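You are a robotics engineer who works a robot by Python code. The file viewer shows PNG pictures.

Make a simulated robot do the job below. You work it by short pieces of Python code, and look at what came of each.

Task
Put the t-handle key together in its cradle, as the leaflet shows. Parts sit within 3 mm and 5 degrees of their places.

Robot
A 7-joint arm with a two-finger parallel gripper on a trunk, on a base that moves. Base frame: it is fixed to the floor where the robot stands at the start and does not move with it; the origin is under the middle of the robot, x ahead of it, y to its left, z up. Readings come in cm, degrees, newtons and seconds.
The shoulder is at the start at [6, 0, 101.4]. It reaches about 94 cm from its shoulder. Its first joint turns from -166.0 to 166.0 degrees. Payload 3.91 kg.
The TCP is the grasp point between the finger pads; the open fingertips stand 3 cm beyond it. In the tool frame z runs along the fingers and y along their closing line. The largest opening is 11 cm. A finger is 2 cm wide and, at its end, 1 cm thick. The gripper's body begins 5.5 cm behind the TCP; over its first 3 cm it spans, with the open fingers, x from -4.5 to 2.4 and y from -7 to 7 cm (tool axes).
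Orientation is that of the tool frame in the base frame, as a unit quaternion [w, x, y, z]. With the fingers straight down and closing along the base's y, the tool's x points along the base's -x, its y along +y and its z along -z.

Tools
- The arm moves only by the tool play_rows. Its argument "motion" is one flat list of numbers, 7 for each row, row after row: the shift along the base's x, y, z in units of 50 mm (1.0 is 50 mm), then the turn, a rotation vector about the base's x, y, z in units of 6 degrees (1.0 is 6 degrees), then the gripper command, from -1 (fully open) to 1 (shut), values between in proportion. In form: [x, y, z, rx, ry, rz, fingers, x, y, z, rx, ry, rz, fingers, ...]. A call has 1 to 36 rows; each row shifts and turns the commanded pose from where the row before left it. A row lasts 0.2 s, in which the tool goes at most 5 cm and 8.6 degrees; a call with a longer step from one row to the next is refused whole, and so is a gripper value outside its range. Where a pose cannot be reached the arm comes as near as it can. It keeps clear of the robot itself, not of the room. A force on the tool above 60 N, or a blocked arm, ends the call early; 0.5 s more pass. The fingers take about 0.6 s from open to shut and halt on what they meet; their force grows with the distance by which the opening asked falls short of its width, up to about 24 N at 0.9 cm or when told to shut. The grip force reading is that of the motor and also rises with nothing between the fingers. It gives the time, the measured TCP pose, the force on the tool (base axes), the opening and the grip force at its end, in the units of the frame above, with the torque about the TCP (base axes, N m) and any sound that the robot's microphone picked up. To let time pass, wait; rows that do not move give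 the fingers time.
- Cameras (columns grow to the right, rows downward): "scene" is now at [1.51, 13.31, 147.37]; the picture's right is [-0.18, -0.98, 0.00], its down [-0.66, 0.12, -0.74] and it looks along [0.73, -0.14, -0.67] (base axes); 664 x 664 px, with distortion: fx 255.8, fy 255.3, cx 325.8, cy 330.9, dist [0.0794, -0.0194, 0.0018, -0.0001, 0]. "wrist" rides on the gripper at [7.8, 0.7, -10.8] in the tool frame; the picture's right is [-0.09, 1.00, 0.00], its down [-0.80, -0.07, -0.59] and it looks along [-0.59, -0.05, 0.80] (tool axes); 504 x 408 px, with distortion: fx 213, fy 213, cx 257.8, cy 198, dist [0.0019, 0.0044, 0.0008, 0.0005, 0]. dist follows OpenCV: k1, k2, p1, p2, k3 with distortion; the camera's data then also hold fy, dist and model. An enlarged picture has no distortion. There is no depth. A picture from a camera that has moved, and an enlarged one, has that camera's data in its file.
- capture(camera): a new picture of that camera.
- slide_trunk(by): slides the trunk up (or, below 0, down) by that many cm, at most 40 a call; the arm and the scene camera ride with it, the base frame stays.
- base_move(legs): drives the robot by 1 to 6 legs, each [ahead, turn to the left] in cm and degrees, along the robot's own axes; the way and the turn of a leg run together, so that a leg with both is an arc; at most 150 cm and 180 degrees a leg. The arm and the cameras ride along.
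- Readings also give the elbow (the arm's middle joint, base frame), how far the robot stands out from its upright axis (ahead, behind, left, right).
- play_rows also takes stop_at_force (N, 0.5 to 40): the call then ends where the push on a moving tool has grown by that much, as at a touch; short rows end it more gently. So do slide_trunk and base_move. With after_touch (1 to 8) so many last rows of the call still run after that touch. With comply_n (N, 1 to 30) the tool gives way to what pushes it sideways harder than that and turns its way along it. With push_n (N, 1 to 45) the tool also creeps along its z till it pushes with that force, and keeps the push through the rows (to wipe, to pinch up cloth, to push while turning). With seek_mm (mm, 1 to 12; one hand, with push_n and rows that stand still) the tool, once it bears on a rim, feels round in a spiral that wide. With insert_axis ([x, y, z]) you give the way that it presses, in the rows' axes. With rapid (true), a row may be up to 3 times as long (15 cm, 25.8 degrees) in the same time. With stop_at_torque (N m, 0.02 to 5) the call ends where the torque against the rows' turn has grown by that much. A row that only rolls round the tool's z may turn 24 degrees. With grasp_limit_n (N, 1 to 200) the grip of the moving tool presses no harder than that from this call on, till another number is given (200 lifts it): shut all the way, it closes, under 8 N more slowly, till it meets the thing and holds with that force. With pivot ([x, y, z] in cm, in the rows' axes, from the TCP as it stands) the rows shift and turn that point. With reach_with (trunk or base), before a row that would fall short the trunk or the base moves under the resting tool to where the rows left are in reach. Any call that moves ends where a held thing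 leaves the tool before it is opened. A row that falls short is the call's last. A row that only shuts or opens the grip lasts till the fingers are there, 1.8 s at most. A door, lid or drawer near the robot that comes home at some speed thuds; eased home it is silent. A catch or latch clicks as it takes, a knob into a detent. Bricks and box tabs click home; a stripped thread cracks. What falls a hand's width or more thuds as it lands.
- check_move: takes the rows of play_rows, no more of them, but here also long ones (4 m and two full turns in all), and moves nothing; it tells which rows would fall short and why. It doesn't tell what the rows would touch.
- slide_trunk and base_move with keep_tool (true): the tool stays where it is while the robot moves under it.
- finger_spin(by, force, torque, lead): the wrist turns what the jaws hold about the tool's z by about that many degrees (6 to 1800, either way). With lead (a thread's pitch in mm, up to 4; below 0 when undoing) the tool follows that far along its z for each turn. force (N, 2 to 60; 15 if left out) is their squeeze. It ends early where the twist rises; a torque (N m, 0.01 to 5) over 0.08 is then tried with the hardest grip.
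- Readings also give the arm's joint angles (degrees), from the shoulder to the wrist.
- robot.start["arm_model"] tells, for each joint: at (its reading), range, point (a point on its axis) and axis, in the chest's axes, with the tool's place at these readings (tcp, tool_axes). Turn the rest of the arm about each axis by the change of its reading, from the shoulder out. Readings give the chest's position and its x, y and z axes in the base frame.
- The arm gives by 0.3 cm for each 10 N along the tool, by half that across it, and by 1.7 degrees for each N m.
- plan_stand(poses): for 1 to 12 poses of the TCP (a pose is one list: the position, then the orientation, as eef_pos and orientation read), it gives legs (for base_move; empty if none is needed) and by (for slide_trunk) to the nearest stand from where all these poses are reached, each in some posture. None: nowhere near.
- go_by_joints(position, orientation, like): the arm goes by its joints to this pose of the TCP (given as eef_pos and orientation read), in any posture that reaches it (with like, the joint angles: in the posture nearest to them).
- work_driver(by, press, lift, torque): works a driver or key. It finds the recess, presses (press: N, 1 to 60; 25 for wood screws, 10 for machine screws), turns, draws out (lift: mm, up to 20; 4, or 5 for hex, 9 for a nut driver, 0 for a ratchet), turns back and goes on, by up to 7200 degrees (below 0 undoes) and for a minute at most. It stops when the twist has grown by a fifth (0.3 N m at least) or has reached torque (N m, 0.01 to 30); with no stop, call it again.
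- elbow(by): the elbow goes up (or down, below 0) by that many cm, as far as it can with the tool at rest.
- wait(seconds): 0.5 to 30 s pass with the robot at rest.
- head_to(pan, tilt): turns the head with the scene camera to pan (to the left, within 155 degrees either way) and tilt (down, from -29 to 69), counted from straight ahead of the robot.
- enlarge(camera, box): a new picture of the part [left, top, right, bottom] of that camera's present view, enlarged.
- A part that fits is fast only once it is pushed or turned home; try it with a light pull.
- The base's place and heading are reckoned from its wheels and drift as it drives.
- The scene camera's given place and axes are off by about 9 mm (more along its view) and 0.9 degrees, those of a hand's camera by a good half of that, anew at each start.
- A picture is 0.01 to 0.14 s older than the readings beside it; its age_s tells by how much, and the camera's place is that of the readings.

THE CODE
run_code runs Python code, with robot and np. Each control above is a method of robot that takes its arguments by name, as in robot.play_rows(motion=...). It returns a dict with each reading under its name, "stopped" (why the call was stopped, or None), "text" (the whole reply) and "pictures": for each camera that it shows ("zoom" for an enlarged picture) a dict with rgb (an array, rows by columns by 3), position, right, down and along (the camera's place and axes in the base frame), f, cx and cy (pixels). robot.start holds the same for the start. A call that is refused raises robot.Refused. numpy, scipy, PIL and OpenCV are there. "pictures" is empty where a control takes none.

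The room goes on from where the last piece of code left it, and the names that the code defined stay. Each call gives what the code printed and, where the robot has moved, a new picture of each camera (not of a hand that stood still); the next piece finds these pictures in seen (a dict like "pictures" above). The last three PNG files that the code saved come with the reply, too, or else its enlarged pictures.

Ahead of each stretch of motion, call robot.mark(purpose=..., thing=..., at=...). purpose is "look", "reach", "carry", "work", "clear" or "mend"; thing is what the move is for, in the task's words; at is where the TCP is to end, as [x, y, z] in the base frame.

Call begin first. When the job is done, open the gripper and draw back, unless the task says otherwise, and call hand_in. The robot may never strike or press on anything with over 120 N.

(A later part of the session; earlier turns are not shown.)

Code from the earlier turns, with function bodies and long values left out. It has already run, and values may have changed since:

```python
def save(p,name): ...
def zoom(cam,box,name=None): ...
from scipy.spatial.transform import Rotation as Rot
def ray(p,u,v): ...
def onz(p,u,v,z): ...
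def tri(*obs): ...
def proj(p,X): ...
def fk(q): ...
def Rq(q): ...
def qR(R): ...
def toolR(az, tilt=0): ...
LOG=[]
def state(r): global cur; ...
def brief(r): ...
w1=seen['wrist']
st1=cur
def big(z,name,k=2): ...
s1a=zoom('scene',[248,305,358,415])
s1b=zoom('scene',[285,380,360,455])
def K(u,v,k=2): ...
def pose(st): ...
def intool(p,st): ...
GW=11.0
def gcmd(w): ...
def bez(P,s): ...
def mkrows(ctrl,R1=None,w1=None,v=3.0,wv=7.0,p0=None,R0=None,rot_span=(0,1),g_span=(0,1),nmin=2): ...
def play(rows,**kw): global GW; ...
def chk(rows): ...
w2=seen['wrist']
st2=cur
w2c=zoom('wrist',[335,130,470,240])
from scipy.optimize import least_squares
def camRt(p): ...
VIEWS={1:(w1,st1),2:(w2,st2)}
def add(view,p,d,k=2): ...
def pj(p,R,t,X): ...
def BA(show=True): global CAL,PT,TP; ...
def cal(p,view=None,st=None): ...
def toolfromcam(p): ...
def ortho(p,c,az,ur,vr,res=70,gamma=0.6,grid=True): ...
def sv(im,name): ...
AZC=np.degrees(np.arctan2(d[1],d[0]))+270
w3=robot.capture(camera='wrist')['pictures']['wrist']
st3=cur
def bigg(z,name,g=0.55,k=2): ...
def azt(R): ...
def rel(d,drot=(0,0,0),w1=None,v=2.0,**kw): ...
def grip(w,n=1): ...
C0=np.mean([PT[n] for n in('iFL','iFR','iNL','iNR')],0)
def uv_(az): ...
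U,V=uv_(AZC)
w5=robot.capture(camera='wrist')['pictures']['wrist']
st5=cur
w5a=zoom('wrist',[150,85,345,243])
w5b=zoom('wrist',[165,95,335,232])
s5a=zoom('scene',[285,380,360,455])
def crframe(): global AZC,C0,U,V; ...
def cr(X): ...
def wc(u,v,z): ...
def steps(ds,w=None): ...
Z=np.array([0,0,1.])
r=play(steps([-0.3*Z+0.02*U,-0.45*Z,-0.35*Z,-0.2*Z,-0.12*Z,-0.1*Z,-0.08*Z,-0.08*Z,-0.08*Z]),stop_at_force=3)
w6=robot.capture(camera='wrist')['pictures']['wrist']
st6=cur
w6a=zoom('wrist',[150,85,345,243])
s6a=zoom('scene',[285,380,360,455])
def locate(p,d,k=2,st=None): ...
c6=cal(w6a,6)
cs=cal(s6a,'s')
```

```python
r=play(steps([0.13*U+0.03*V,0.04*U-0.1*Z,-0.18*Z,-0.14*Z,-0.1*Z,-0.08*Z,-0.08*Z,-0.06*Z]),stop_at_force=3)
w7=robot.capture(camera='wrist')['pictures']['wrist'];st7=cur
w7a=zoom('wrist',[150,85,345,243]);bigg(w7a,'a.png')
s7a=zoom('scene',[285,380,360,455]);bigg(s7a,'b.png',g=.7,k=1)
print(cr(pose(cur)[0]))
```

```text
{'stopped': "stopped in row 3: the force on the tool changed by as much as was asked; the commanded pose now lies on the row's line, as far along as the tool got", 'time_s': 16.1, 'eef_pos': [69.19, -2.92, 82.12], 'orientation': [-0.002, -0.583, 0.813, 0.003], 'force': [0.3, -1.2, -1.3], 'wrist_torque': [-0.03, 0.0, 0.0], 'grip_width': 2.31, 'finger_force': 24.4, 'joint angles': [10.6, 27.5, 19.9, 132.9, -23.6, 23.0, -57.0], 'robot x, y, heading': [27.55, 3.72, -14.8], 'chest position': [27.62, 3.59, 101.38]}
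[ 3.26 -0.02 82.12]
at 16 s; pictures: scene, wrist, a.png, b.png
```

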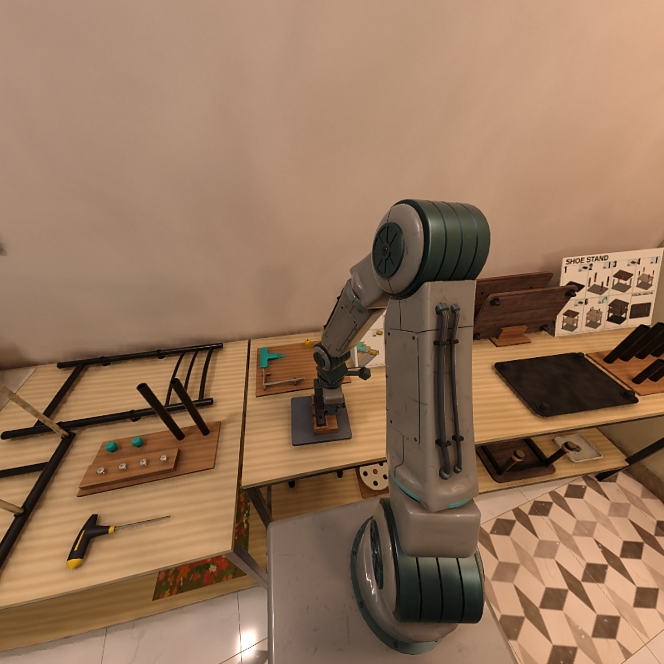

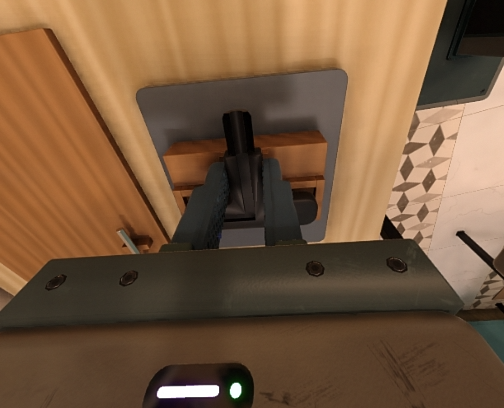

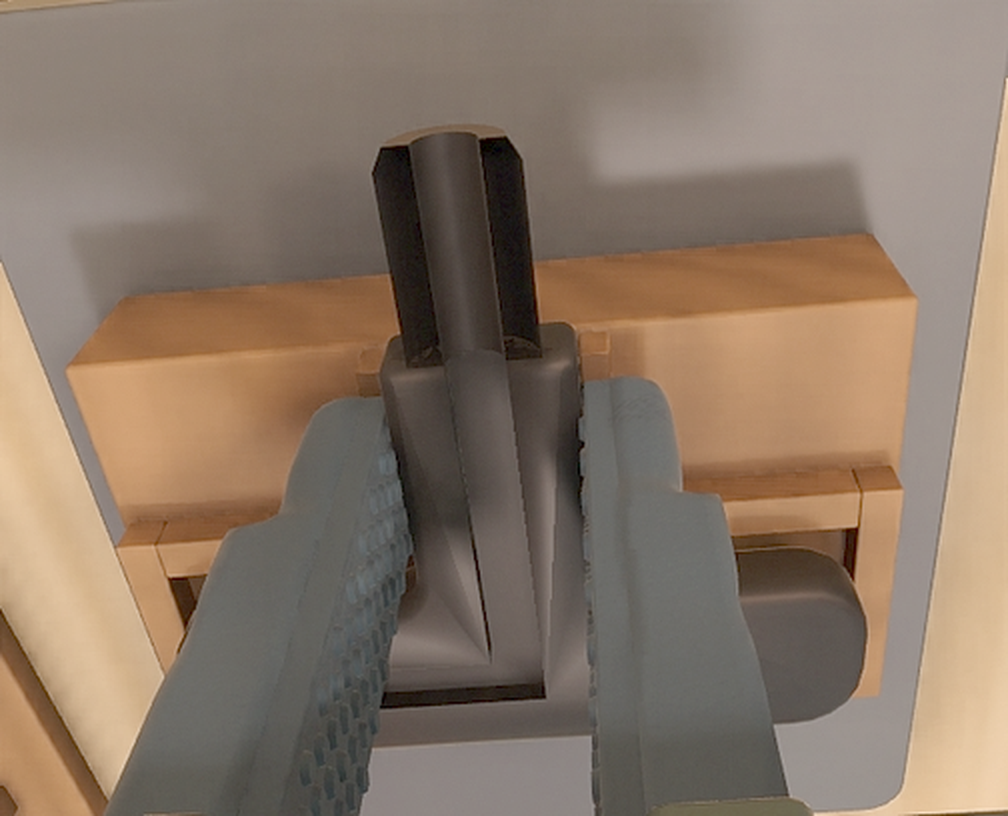

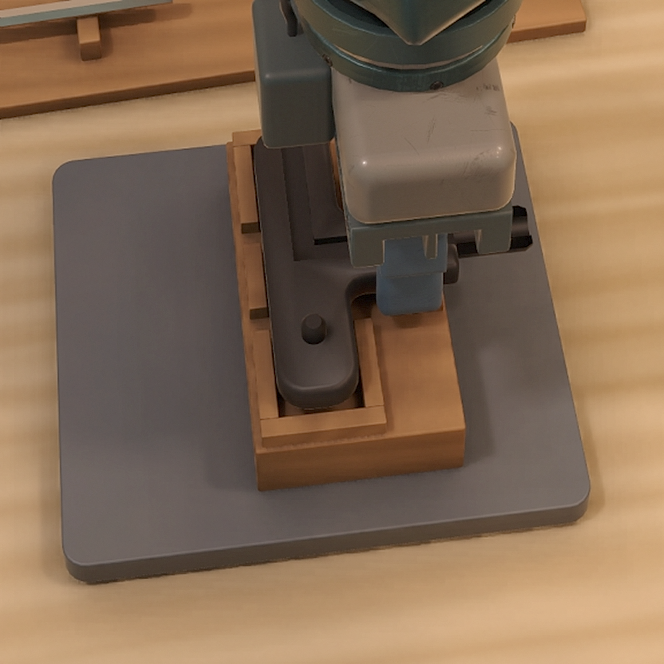

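```python
TP[7]=locate(w7a,{'blkNR':(917,298),'blkFR':(66,367),'blkNRb':(872,234),'wNR':(904,487),'wFR':(116,547),'iNR':(857,527),'iFR':(167,577)})
c7=cal(w7a,7);cs=cal(s7a,'s')
for n,a,b in[('chan',(545,697),(294-.75,259.5)),('chanin',(491,662),(314-.75,238)),('nk3',(381,149),(527-.75,207)),('nk4',(508,137),(532.5-.75,242.5))]:
    X,e=tri((c7,*K(*a)),(cs,*b));print(n,cr(X),np.round(e,2))
sv(ortho(cs,wc(0,0,79.85),AZC,(-3,9),(-6.5,6.5)),'a.png')
bigg(zoom('wrist',[165,165,225,225]),'b.png')
bigg(zoom('wrist',[275,170,345,230]),'c.png')
print(cur['text'])
```

```text
tool [ 3.25 -0.04 81.91] [251.33  -0.01   0.41] reading [ 3.26 -0.02 82.12] maxres 2.1
chan [-0.39 -0.37 79.73] [0.03 0.03]
chanin [ 0.35  0.34 79.74] [0.03 0.03]
nk3 [ 7.5   0.57 79.89] [0.01 0.01]
nk4 [ 7.47 -0.73 79.81] [0.01 0.01]
time_s: 16.1
eef_pos: [69.19, -2.92, 82.12]
orientation: [-0.002, -0.583, 0.813, 0.003]
force: [0.3, -1.2, -1.3]
wrist_torque: [-0.03, 0.0, 0.0]
grip_width: 2.31
finger_force: 24.4
joint angles: [10.6, 27.5, 19.9, 132.9, -23.6, 23.0, -57.0]
elbow: [52.79, -5.89, 133.36]
joints allow a turn about the tool's z of: [310.0, -160.0]
trunk travel left (down, up): [-45.9, 15.1]
robot x, y, heading: [27.55, 3.72, -14.8]
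stands out: [47.8, 25.5, 25.8, 25.8]
chest position: [27.62, 3.59, 101.38]
chest axes: [[0.9664, -0.257, -0.0001], [0.257, 0.9664, 0.0], [0.0001, 0.0, 1.0]]
head pan, tilt: [-10.5, 42.0]
stopped in row 3: the force on the tool changed by as much as was asked; the commanded pose now lies on the row's line, as far along as the tool got
at 16 s; pictures: a.png, b.png, c.png
```

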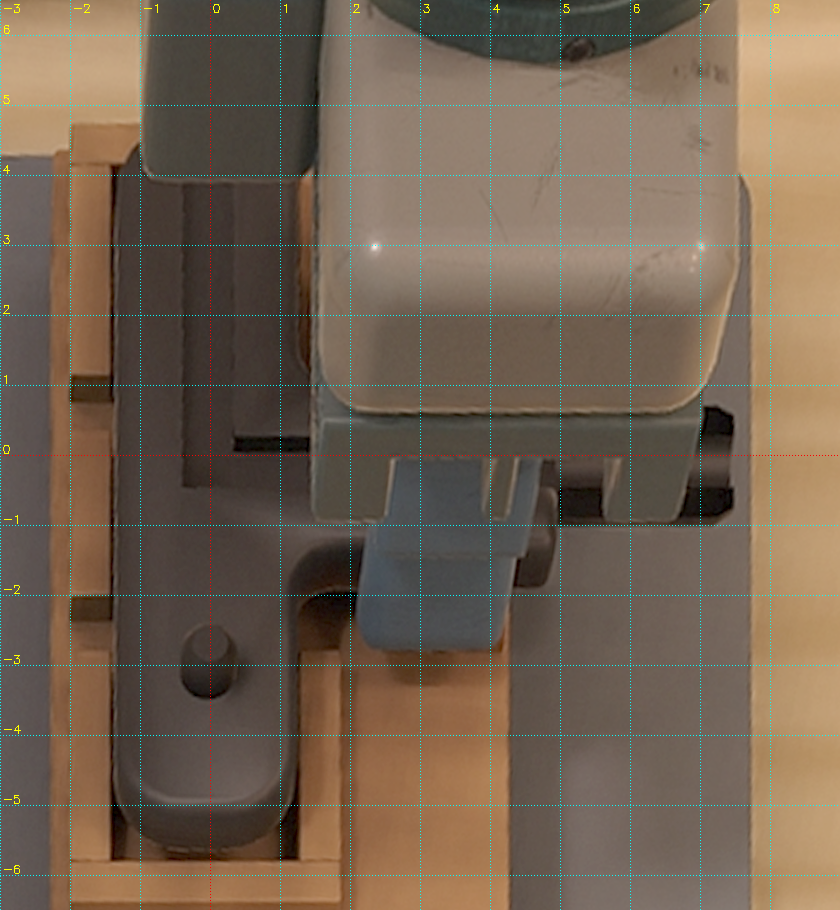

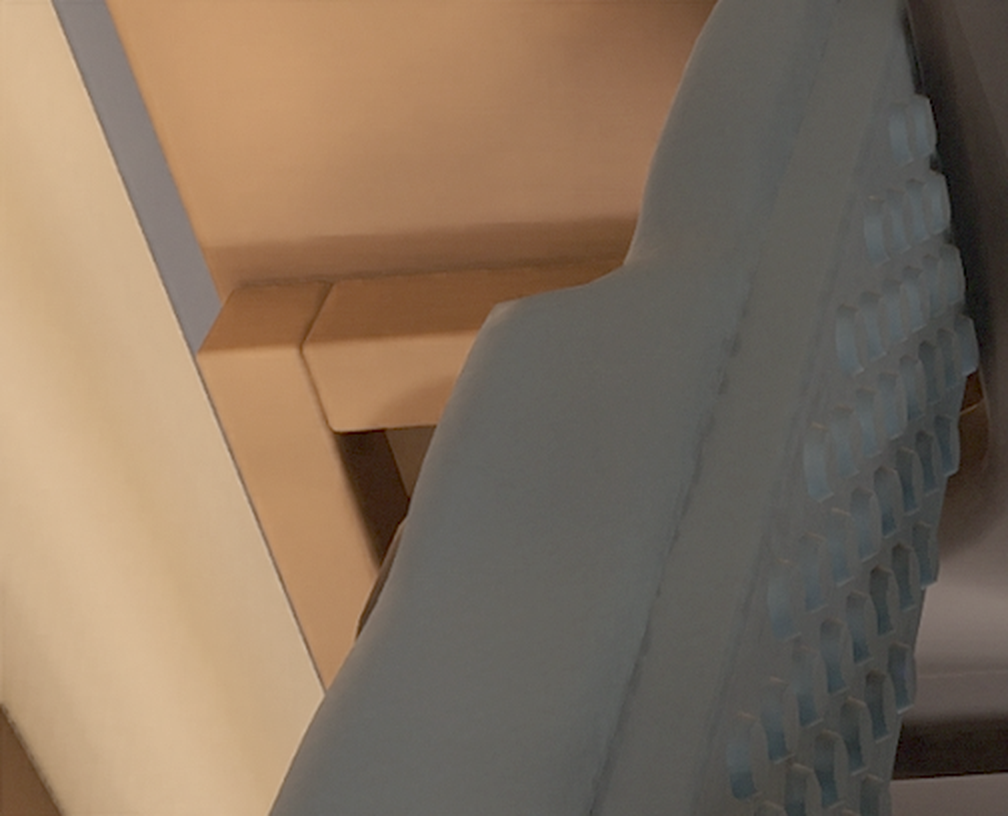

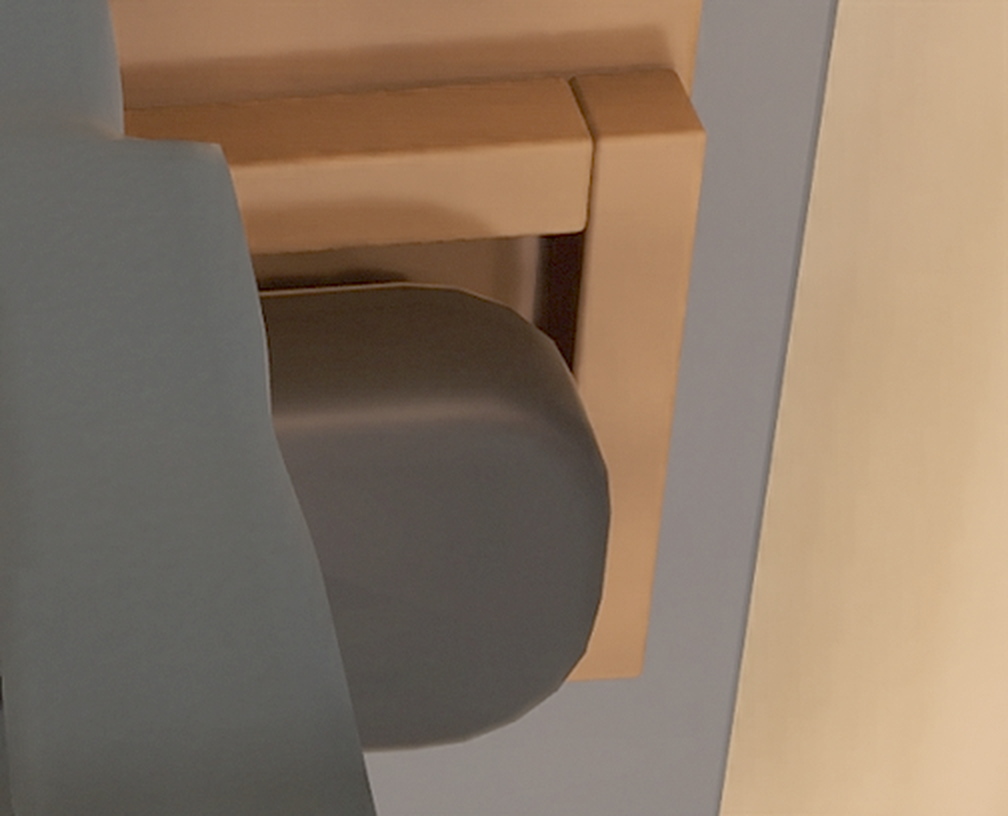

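```python
rows=steps([0.04*V-0.03*Z,-0.1*Z,-0.14*Z,-0.12*Z,-0.08*Z,-0.07*Z,0*Z,0*Z]);rows[0,5]=0.4/6
r=play(rows,stop_at_force=6)
w8=robot.capture(camera='wrist')['pictures']['wrist'];st8=cur
w8a=zoom('wrist',[150,85,345,243]);bigg(w8a,'a.png')
s8a=zoom('scene',[285,380,360,455]);bigg(s8a,'b.png',g=.7,k=1)
print(cr(pose(cur)[0]));print(r['text'][-300:])
```

```text
{'stopped': "stopped in row 6: the force on the tool changed by as much as was asked; the commanded pose now lies on the row's line, as far along as the tool got", 'time_s': 17.7, 'eef_pos': [69.21, -3.05, 81.91], 'orientation': [-0.002, -0.587, 0.81, 0.003], 'force': [0.1, 0.3, 1.2], 'wrist_torque': [-0.01, 0.01, 0.01], 'grip_width': 2.31, 'finger_force': 24.4, 'joint angles': [10.9, 27.7, 20.0, 132.7, -23.8, 23.1, -57.6], 'robot x, y, heading': [27.55, 3.72, -14.8], 'chest position': [27.61, 3.6, 101.38]}
[ 3.37  0.04 81.91]
8]
chest position: [27.61, 3.6, 101.38]
chest axes: [[0.9664, -0.257, 0.0], [0.257, 0.9664, -0.0001], [0.0, 0.0001, 1.0]]
head pan, tilt: [-10.5, 42.0]
stopped in row 6: the force on the tool changed by as much as was asked; the commanded pose now lies on the row's line, as far along as the tool got
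at 18 s; pictures: scene, wrist, a.png, b.png
```

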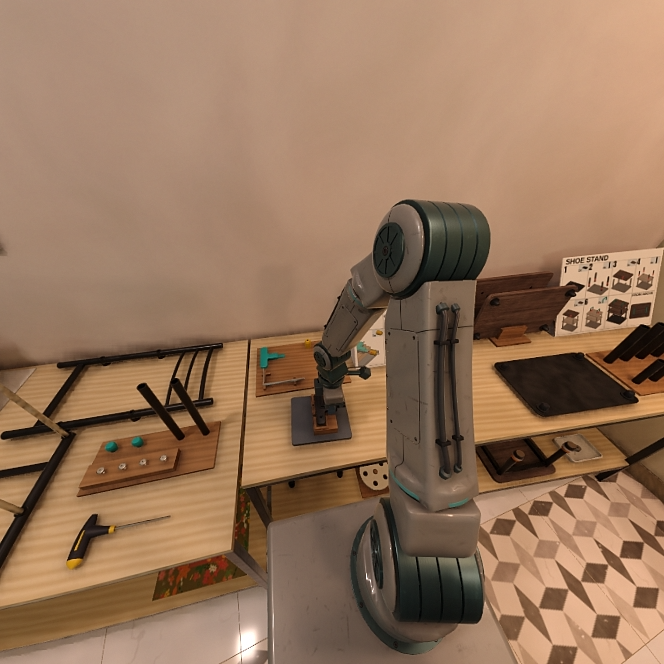

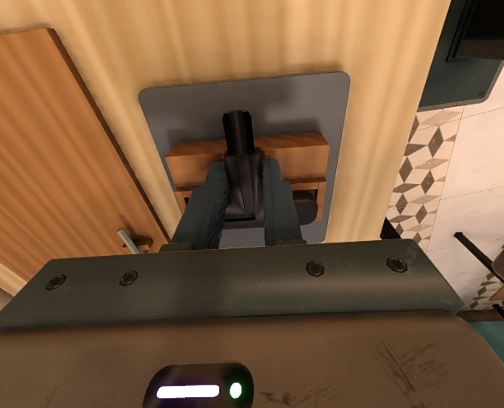

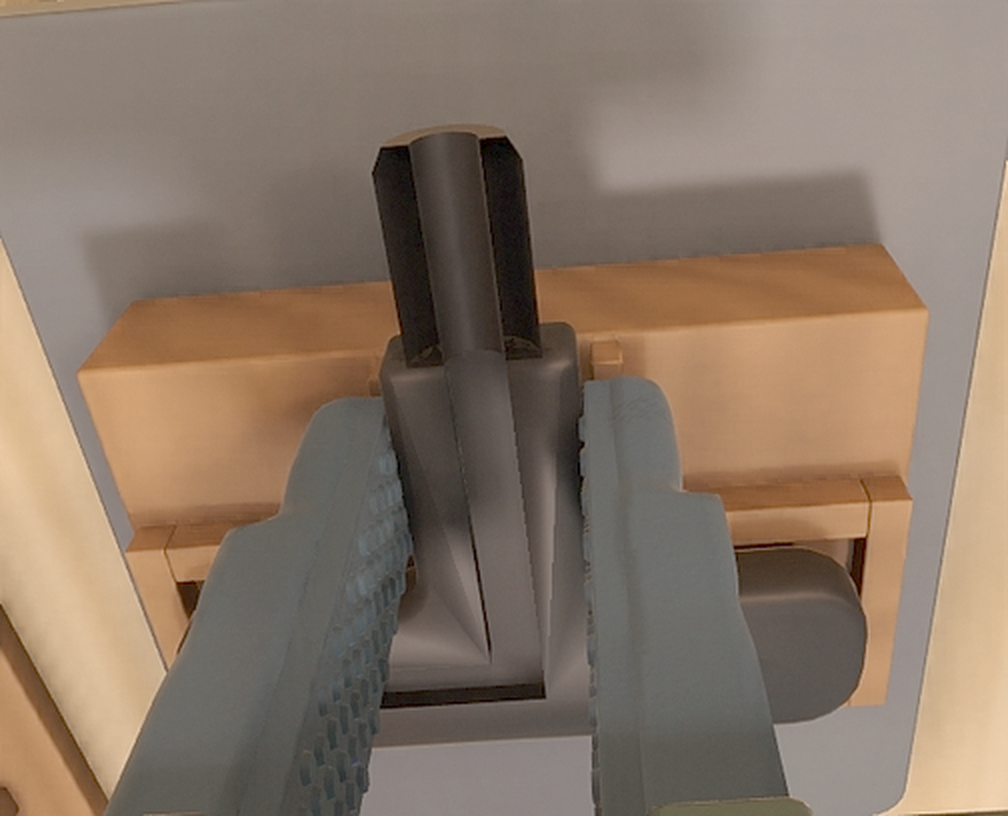

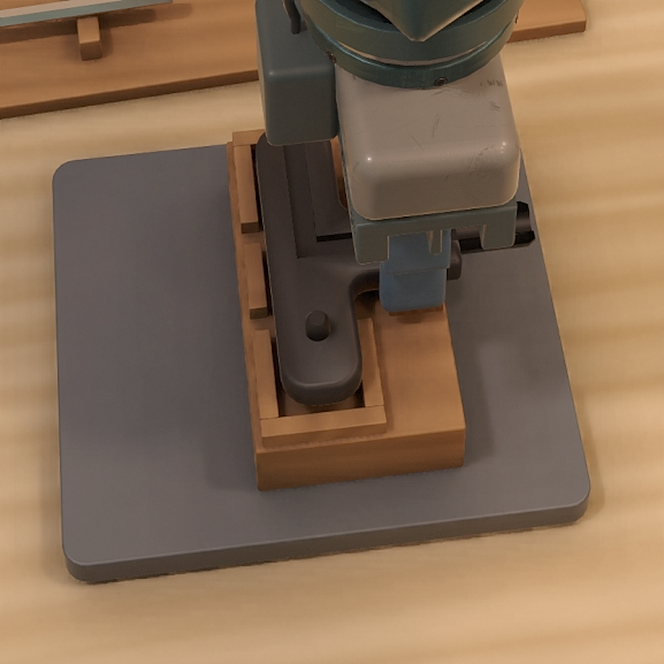

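```python
TP[8]=locate(w8a,{'blkNR':(929,309),'blkFR':(77,373),'blkNRb':(882,243),'wNR':(913,498),'wFR':(126,552),'iNR':(866,537),'iFR':(175,582)})
c8=cal(w8a,8);cs=cal(s8a,'s')
sv(ortho(cs,wc(0,0,79.75),AZC,(-3,9),(-6.5,6.5)),'a.png')
sv(ortho(c8,wc(0,0,79.75),AZC,(-3,9),(-6.5,6.5)),'b.png')
sv(ortho(c8,wc(0,0,78.47),AZC,(-3,9),(-6.5,6.5)),'c.png')
def fkpose(st):
    p,R,_=fk(np.array(st['joint angles']));Rc=np.array(st['chest axes']).T;return np.array(st['chest position'])+Rc@p,Rc@R
for v,st,w in((1,st1,w1),(2,st2,w2),(3,st3,w3),(5,st5,w5),(6,st6,w6),(7,st7,w7),(8,st8,w8)):
    print(v,'vis',cr(TP[v][1]),azt(TP[v][0]),'read',cr(pose(st)[0]),azt(pose(st)[1]),'cam',cr(toolfromcam(w)[1]),'fk',cr(fkpose(st)[0]),azt(fkpose(st)[1]))
p=pose(st1)[0].copy();R=pose(st1)[1]
for rows,kw,st in LOG:
    p+=rows[:,:3].sum(0)*5
    for x in rows: R=Rot.from_rotvec(np.radians(x[3:6]*6)).as_matrix()@R
    print('cmd',cr(p),azt(R))
```

```text
tool [ 3.35  0.11 81.84] [251.79  -0.04   0.43] reading [ 3.37  0.04 81.91] maxres 1.4
1 vis [ 27.49   1.85 102.14] [165.07   0.06   0.03] read [ 27.48   1.82 102.16] [164.94   0.     0.  ] cam [ 27.51   1.83 102.14] fk [ 27.56   1.78 102.15] [165.06   0.06   0.03]
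2 vis [10.63  9.6  94.94] [174.02   0.19  -0.22] read [10.71  9.54 94.94] [174.04   0.22  -0.13] cam [10.66  9.65 94.83] fk [10.63  9.58 95.  ] [174.05   0.26  -0.1 ]
3 vis [ 4.46 22.16 80.68] [179.46  -0.2    0.11] read [ 4.43 22.23 80.63] [179.54  -0.23   0.12] cam [ 4.41 22.1  80.75] fk [ 4.48 22.21 80.8 ] [179.47  -0.22   0.  ]
5 vis [ 3.2   0.01 82.99] [251.37  -0.02   0.27] read [ 3.16  0.11 82.98] [251.36   0.03   0.16] cam [ 3.18  0.02 83.01] fk [ 3.19  0.03 83.12] [251.48  -0.04   0.2 ]
6 vis [ 3.07 -0.04 81.93] [251.3    0.02   0.22] read [ 3.08 -0.01 82.  ] [251.36   0.03   0.16] cam [ 3.06 -0.01 81.92] fk [ 3.12 -0.02 82.05] [251.34   0.04   0.23]
7 vis [ 3.25 -0.04 81.91] [251.33  -0.01   0.41] read [ 3.26 -0.02 82.12] [251.29  -0.01   0.41] cam [ 3.25 -0.08 81.84] fk [ 3.3  -0.04 82.02] [251.26   0.     0.24]
8 vis [ 3.35  0.11 81.84] [251.79  -0.04   0.43] read [ 3.37  0.04 81.91] [251.86  -0.02   0.41] cam [ 3.37  0.   81.89] fk [ 3.42  0.07 81.97] [251.8    0.02   0.28]
cmd [10.63  9.65 95.  ] [174.   0.   0.]
cmd [ 4.43 22.23 80.66] [179.16  -0.22   0.13]
cmd [ 4.49 21.98 78.09] [178.91  -0.22   0.13]
cmd [ 3.12 -0.03 83.08] [251.06   0.12   0.12]
cmd [ 3.14 -0.03 81.32] [251.06   0.12   0.12]
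cmd [ 3.31  0.   80.58] [251.06   0.12   0.12]
cmd [ 3.31  0.04 80.04] [251.46   0.12   0.12]
at 18 s; pictures: a.png, b.png, c.png
```

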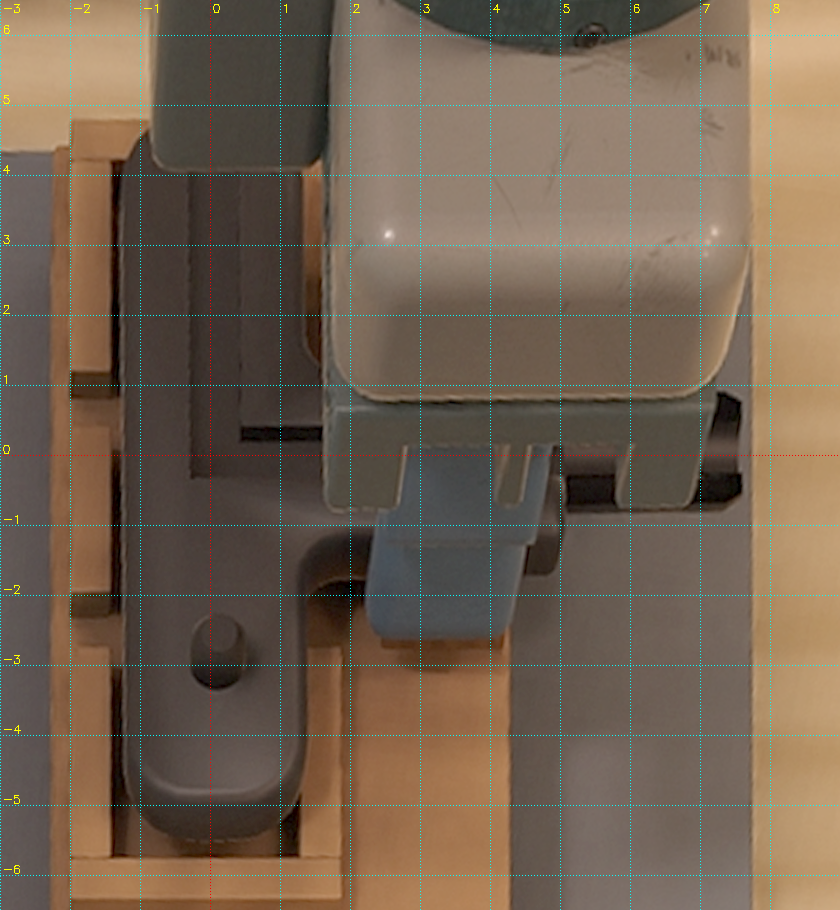

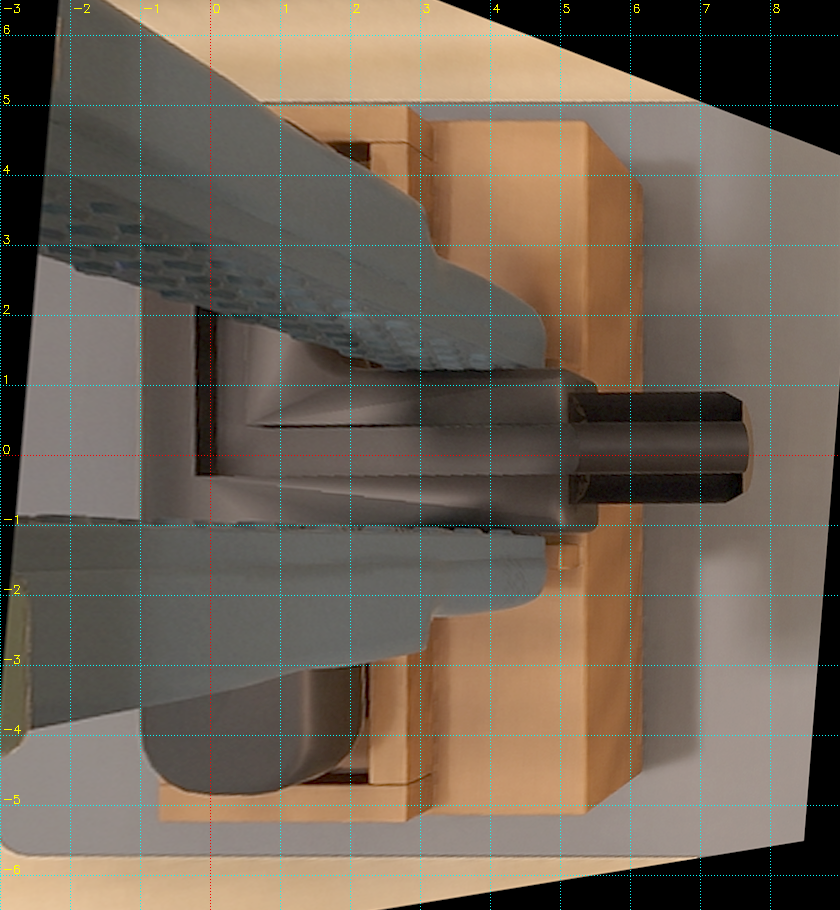

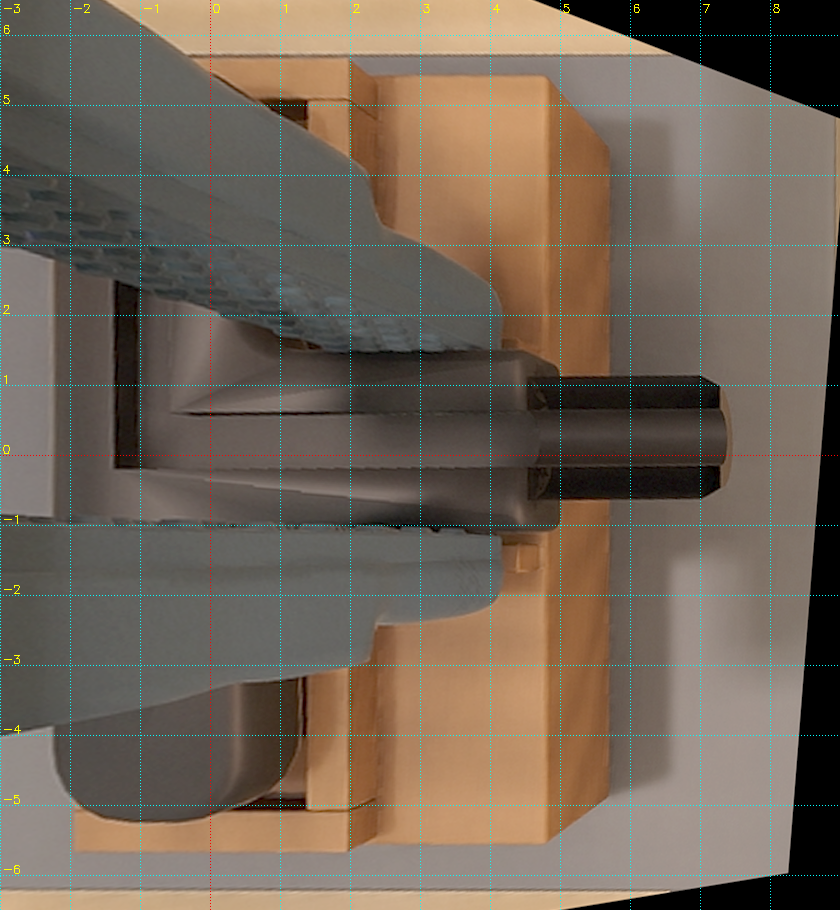

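```python
rows=steps([-0.09*U-0.06*V+0.02*Z,0*Z,-0.04*Z,-0.1*Z,-0.12*Z,-0.12*Z,-0.1*Z,-0.08*Z,0*Z,0*Z])
r=play(rows,stop_at_force=6)
w9=robot.capture(camera='wrist')['pictures']['wrist'];st9=cur
w9a=zoom('wrist',[150,85,345,243]);bigg(w9a,'a.png')
s9a=zoom('scene',[285,380,360,455]);bigg(s9a,'b.png',g=.7,k=1)
print(cr(pose(cur)[0]),cr(fkpose(cur)[0]));print(r['text'][-300:])
```

```text
{'stopped': "stopped in row 9: the force on the tool changed by as much as was asked; the commanded pose now lies on the row's line, as far along as the tool got", 'time_s': 20.0, 'eef_pos': [69.21, -3.0, 81.73], 'orientation': [-0.001, -0.586, 0.811, 0.0], 'force': [-1.0, -0.2, -0.2], 'wrist_torque': [-0.01, 0.01, -0.01], 'grip_width': 2.31, 'finger_force': 24.2, 'joint angles': [10.0, 28.0, 19.3, 132.9, -24.3, 22.3, -56.7], 'robot x, y, heading': [27.55, 3.72, -14.8], 'chest position': [27.61, 3.59, 101.38]}
[ 3.33  0.02 81.73] [ 3.27  0.03 81.67]
 25.8]
chest position: [27.61, 3.59, 101.38]
chest axes: [[0.9664, -0.2569, 0.0], [0.2569, 0.9664, 0.0], [0.0, 0.0, 1.0]]
head pan, tilt: [-10.5, 42.0]
stopped in row 9: the force on the tool changed by as much as was asked; the commanded pose now lies on the row's line, as far along as the tool got
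at 20 s; pictures: scene, wrist, a.png, b.png
```

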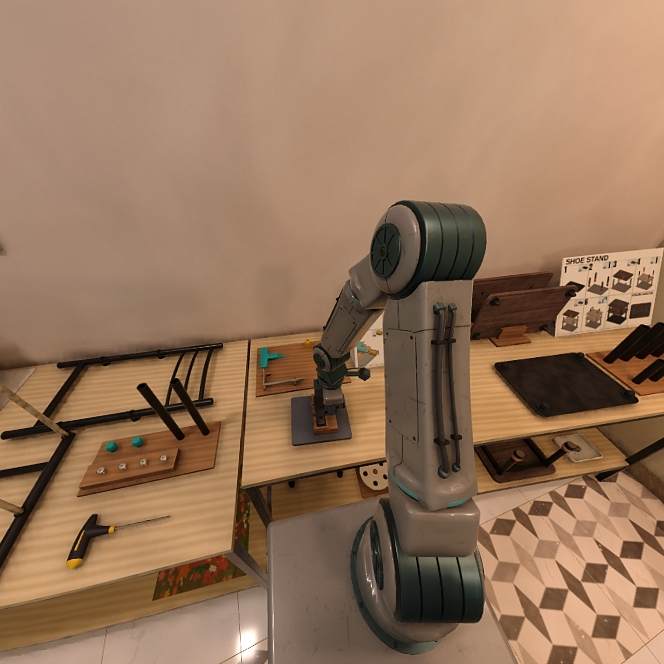

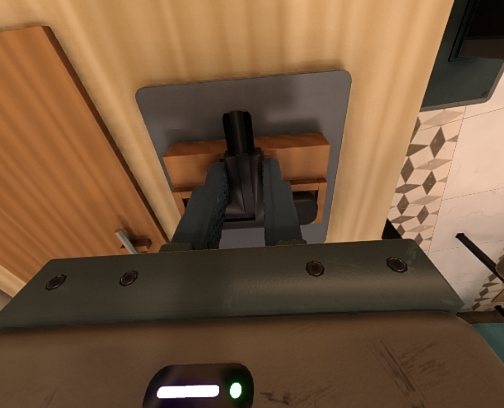

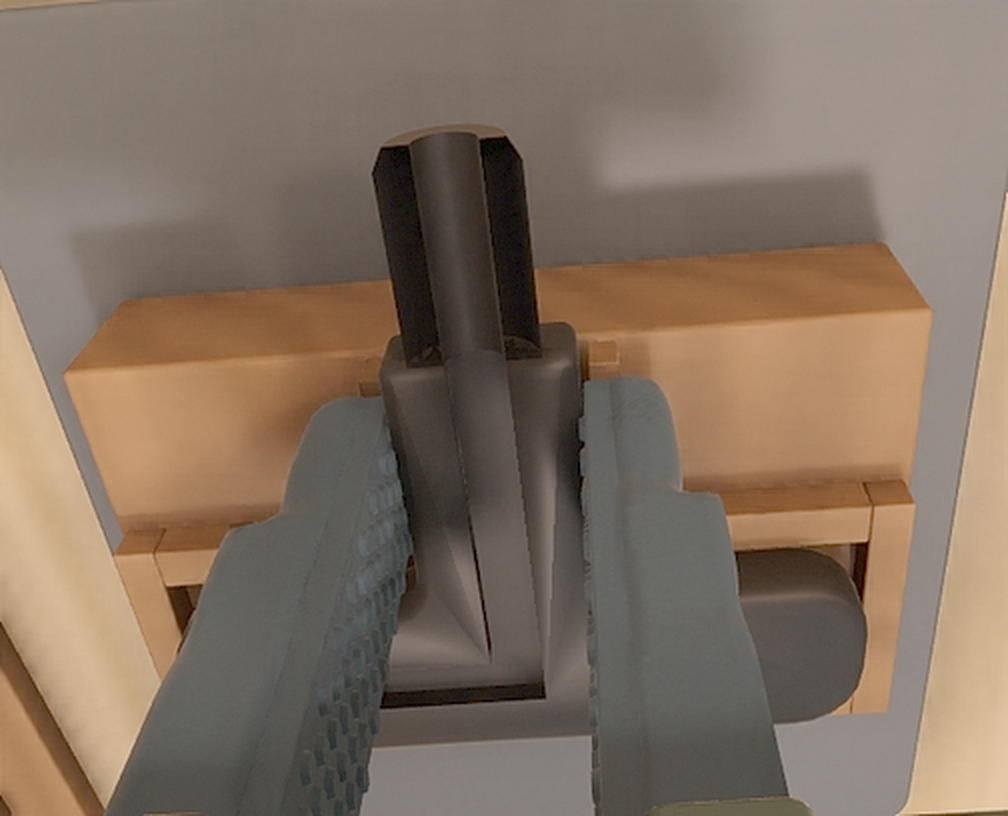

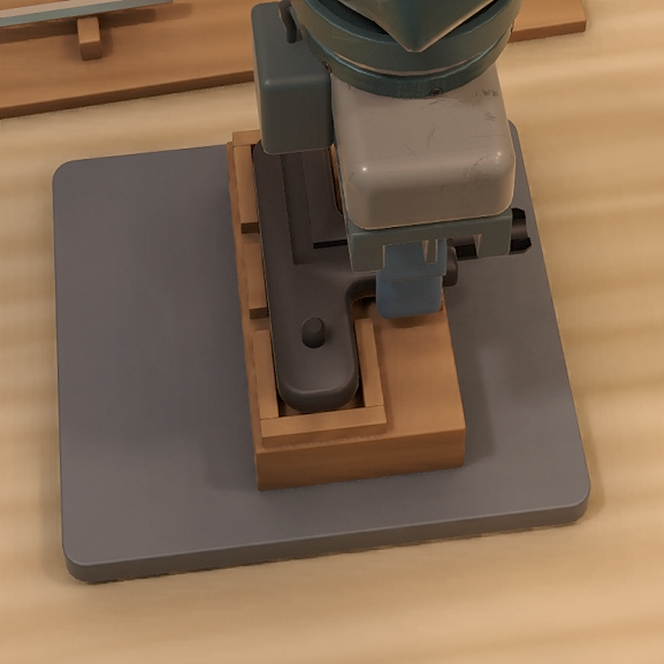

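```python
TP[9]=locate(w9a,{'blkNR':(933,311),'blkFR':(64,374),'blkNRb':(885,243),'wNR':(915,503),'wFR':(115,555),'iNR':(869,542),'iFR':(166,587)})
c9=cal(w9a,9);cs=cal(s9a,'s')
for n,a,b in[('chan',(545,697),(293.5-.75,263)),('chanin',(491,662),(313.5-.75,241.5)),('nk3',(381,149),(524.5-.75,209)),('nk4',(508,137),(530.5-.75,244.5))]:
    X,e=tri((c9,*K(*a)),(cs,*b));print(n,cr(X),np.round(e,2))
bigg(zoom('scene',[312,402,342,432]),'a.png',g=.7,k=1)
bigg(zoom('wrist',[245,135,295,175]),'b.png',k=1)
```

```text
tool [ 3.24  0.03 81.58] [251.7    0.06   0.07] reading [ 3.33  0.02 81.73] maxres 1.5
chan [-0.39 -0.31 79.4 ] [0.04 0.04]
chanin [ 0.34  0.4  79.41] [0.03 0.03]
nk3 [ 7.48  0.7  79.56] [0.01 0.01]
nk4 [ 7.46 -0.61 79.48] [0.03 0.03]
at 20 s; pictures: a.png, b.png
```

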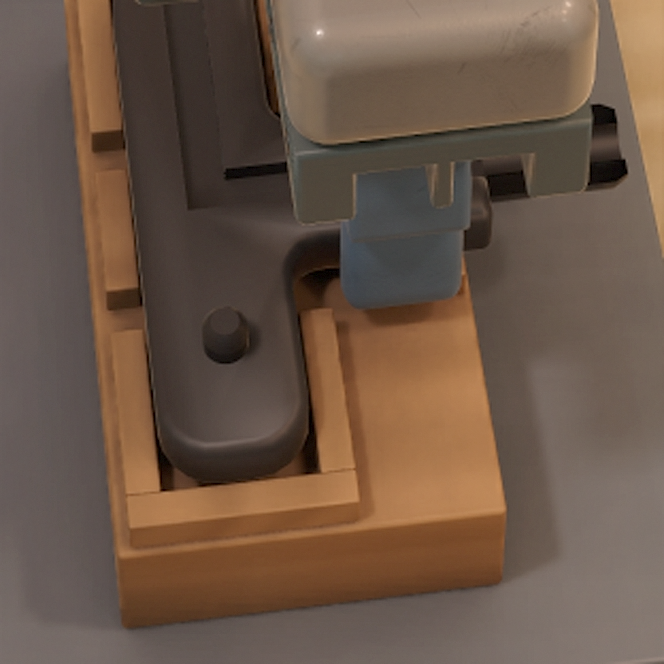

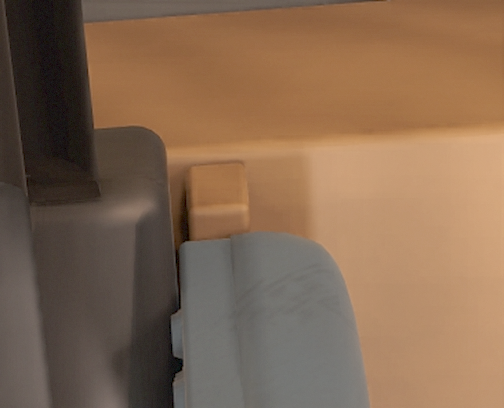

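```python
zk=PT['keyend'][2]
print(PT['keyend'])
kc=onz(cal(w2c,2),*K(762,245),zk);print(kc)
d=PT['keyend']-kc;AZK=np.degrees(np.arctan2(d[1],d[0]))%360;print(AZK,np.linalg.norm(d))
sv(ortho(cal(w2c,2),kc,AZK,(-2,15),(-3,9),res=60),'a.png')
sv(ortho(cal(s1a,'s'),kc,AZK,(-2,15),(-3,9),res=60),'b.png')
sv(ortho(cal(s1a,'s'),[100.3,8.9,75.7],253,(-3,9),(-6.5,6.5),res=60),'c.png')
```

```text
[84.48 -0.77 76.1 ]
[88.1  12.36 76.1 ]
254.5935722738545 13.621588122833462
at 20 s; pictures: a.png, b.png, c.png
```

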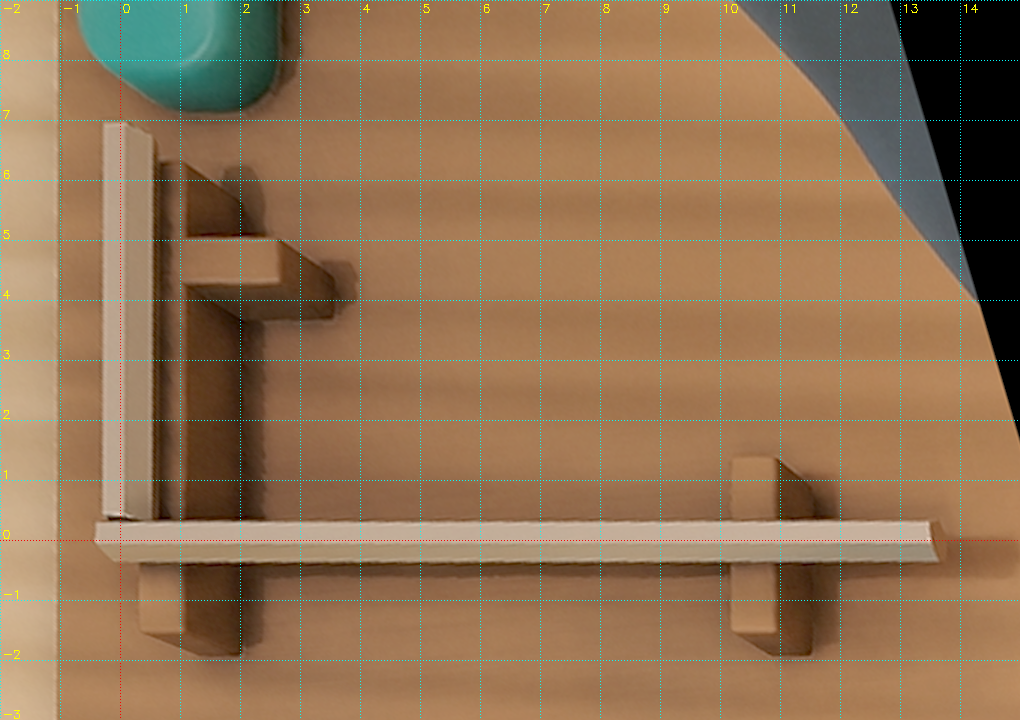

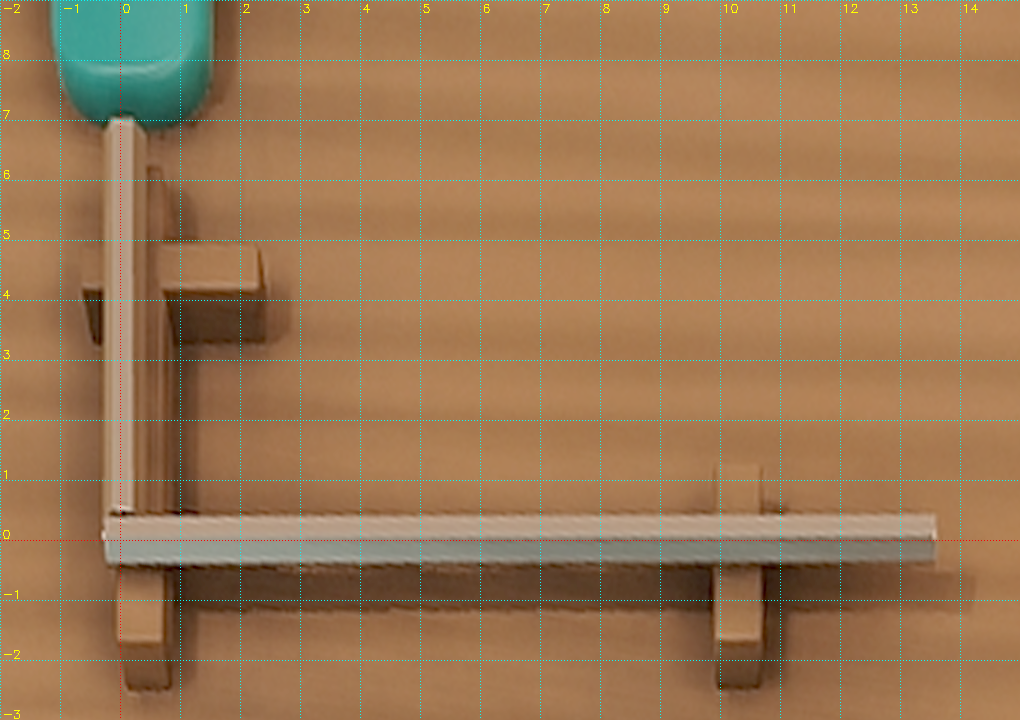

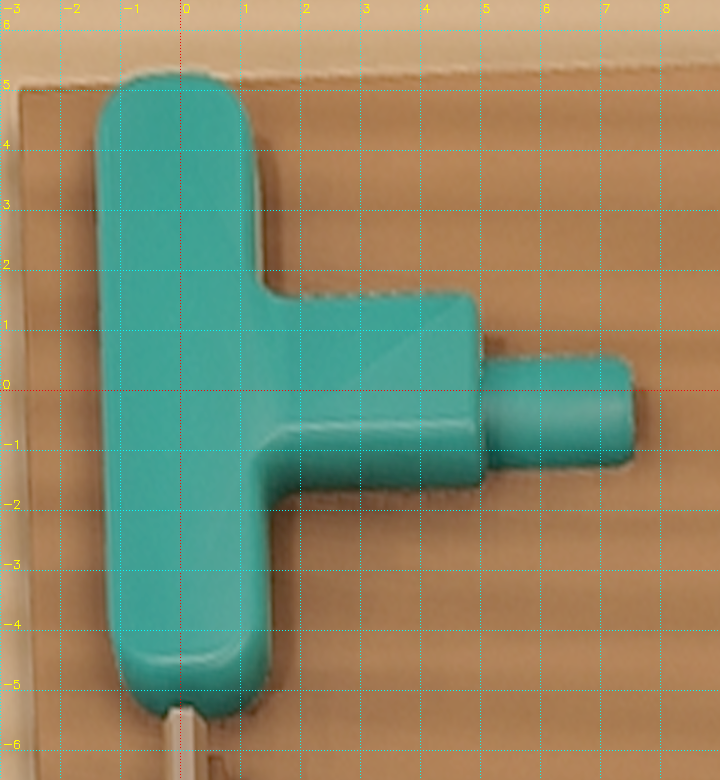

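```python
p=pose(cur)[0]
robot.mark(purpose='clear',thing='black handle half',at=(p+[0.5,0.2,3.5]).round(1).tolist())
GW=3.0
rows=np.r_[grip(3.0),mkrows([p+[0,0,2.2],p+[0.5,0.2,3.5]],v=1.5)]
r=play(rows)
w10=robot.capture(camera='wrist')['pictures']['wrist'];st10=cur
w10a=zoom('wrist',[160,70,335,212]);bigg(w10a,'a.png')
s10a=zoom('scene',[285,380,360,455]);bigg(s10a,'b.png',g=.6)
```

```text
{'stopped': None, 'time_s': 21.6, 'eef_pos': [69.85, -2.77, 85.25], 'orientation': [-0.001, -0.586, 0.811, 0.0], 'force': [1.2, -0.5, 0.1], 'wrist_torque': [-0.03, -0.02, -0.01], 'grip_width': 3.01, 'finger_force': 0.0, 'joint angles': [13.6, 23.5, 23.9, 131.4, -20.1, 28.4, -60.4], 'robot x, y, heading': [27.55, 3.72, -14.8], 'chest position': [27.61, 3.6, 101.38]}
at 22 s; pictures: scene, wrist, a.png, b.png
```

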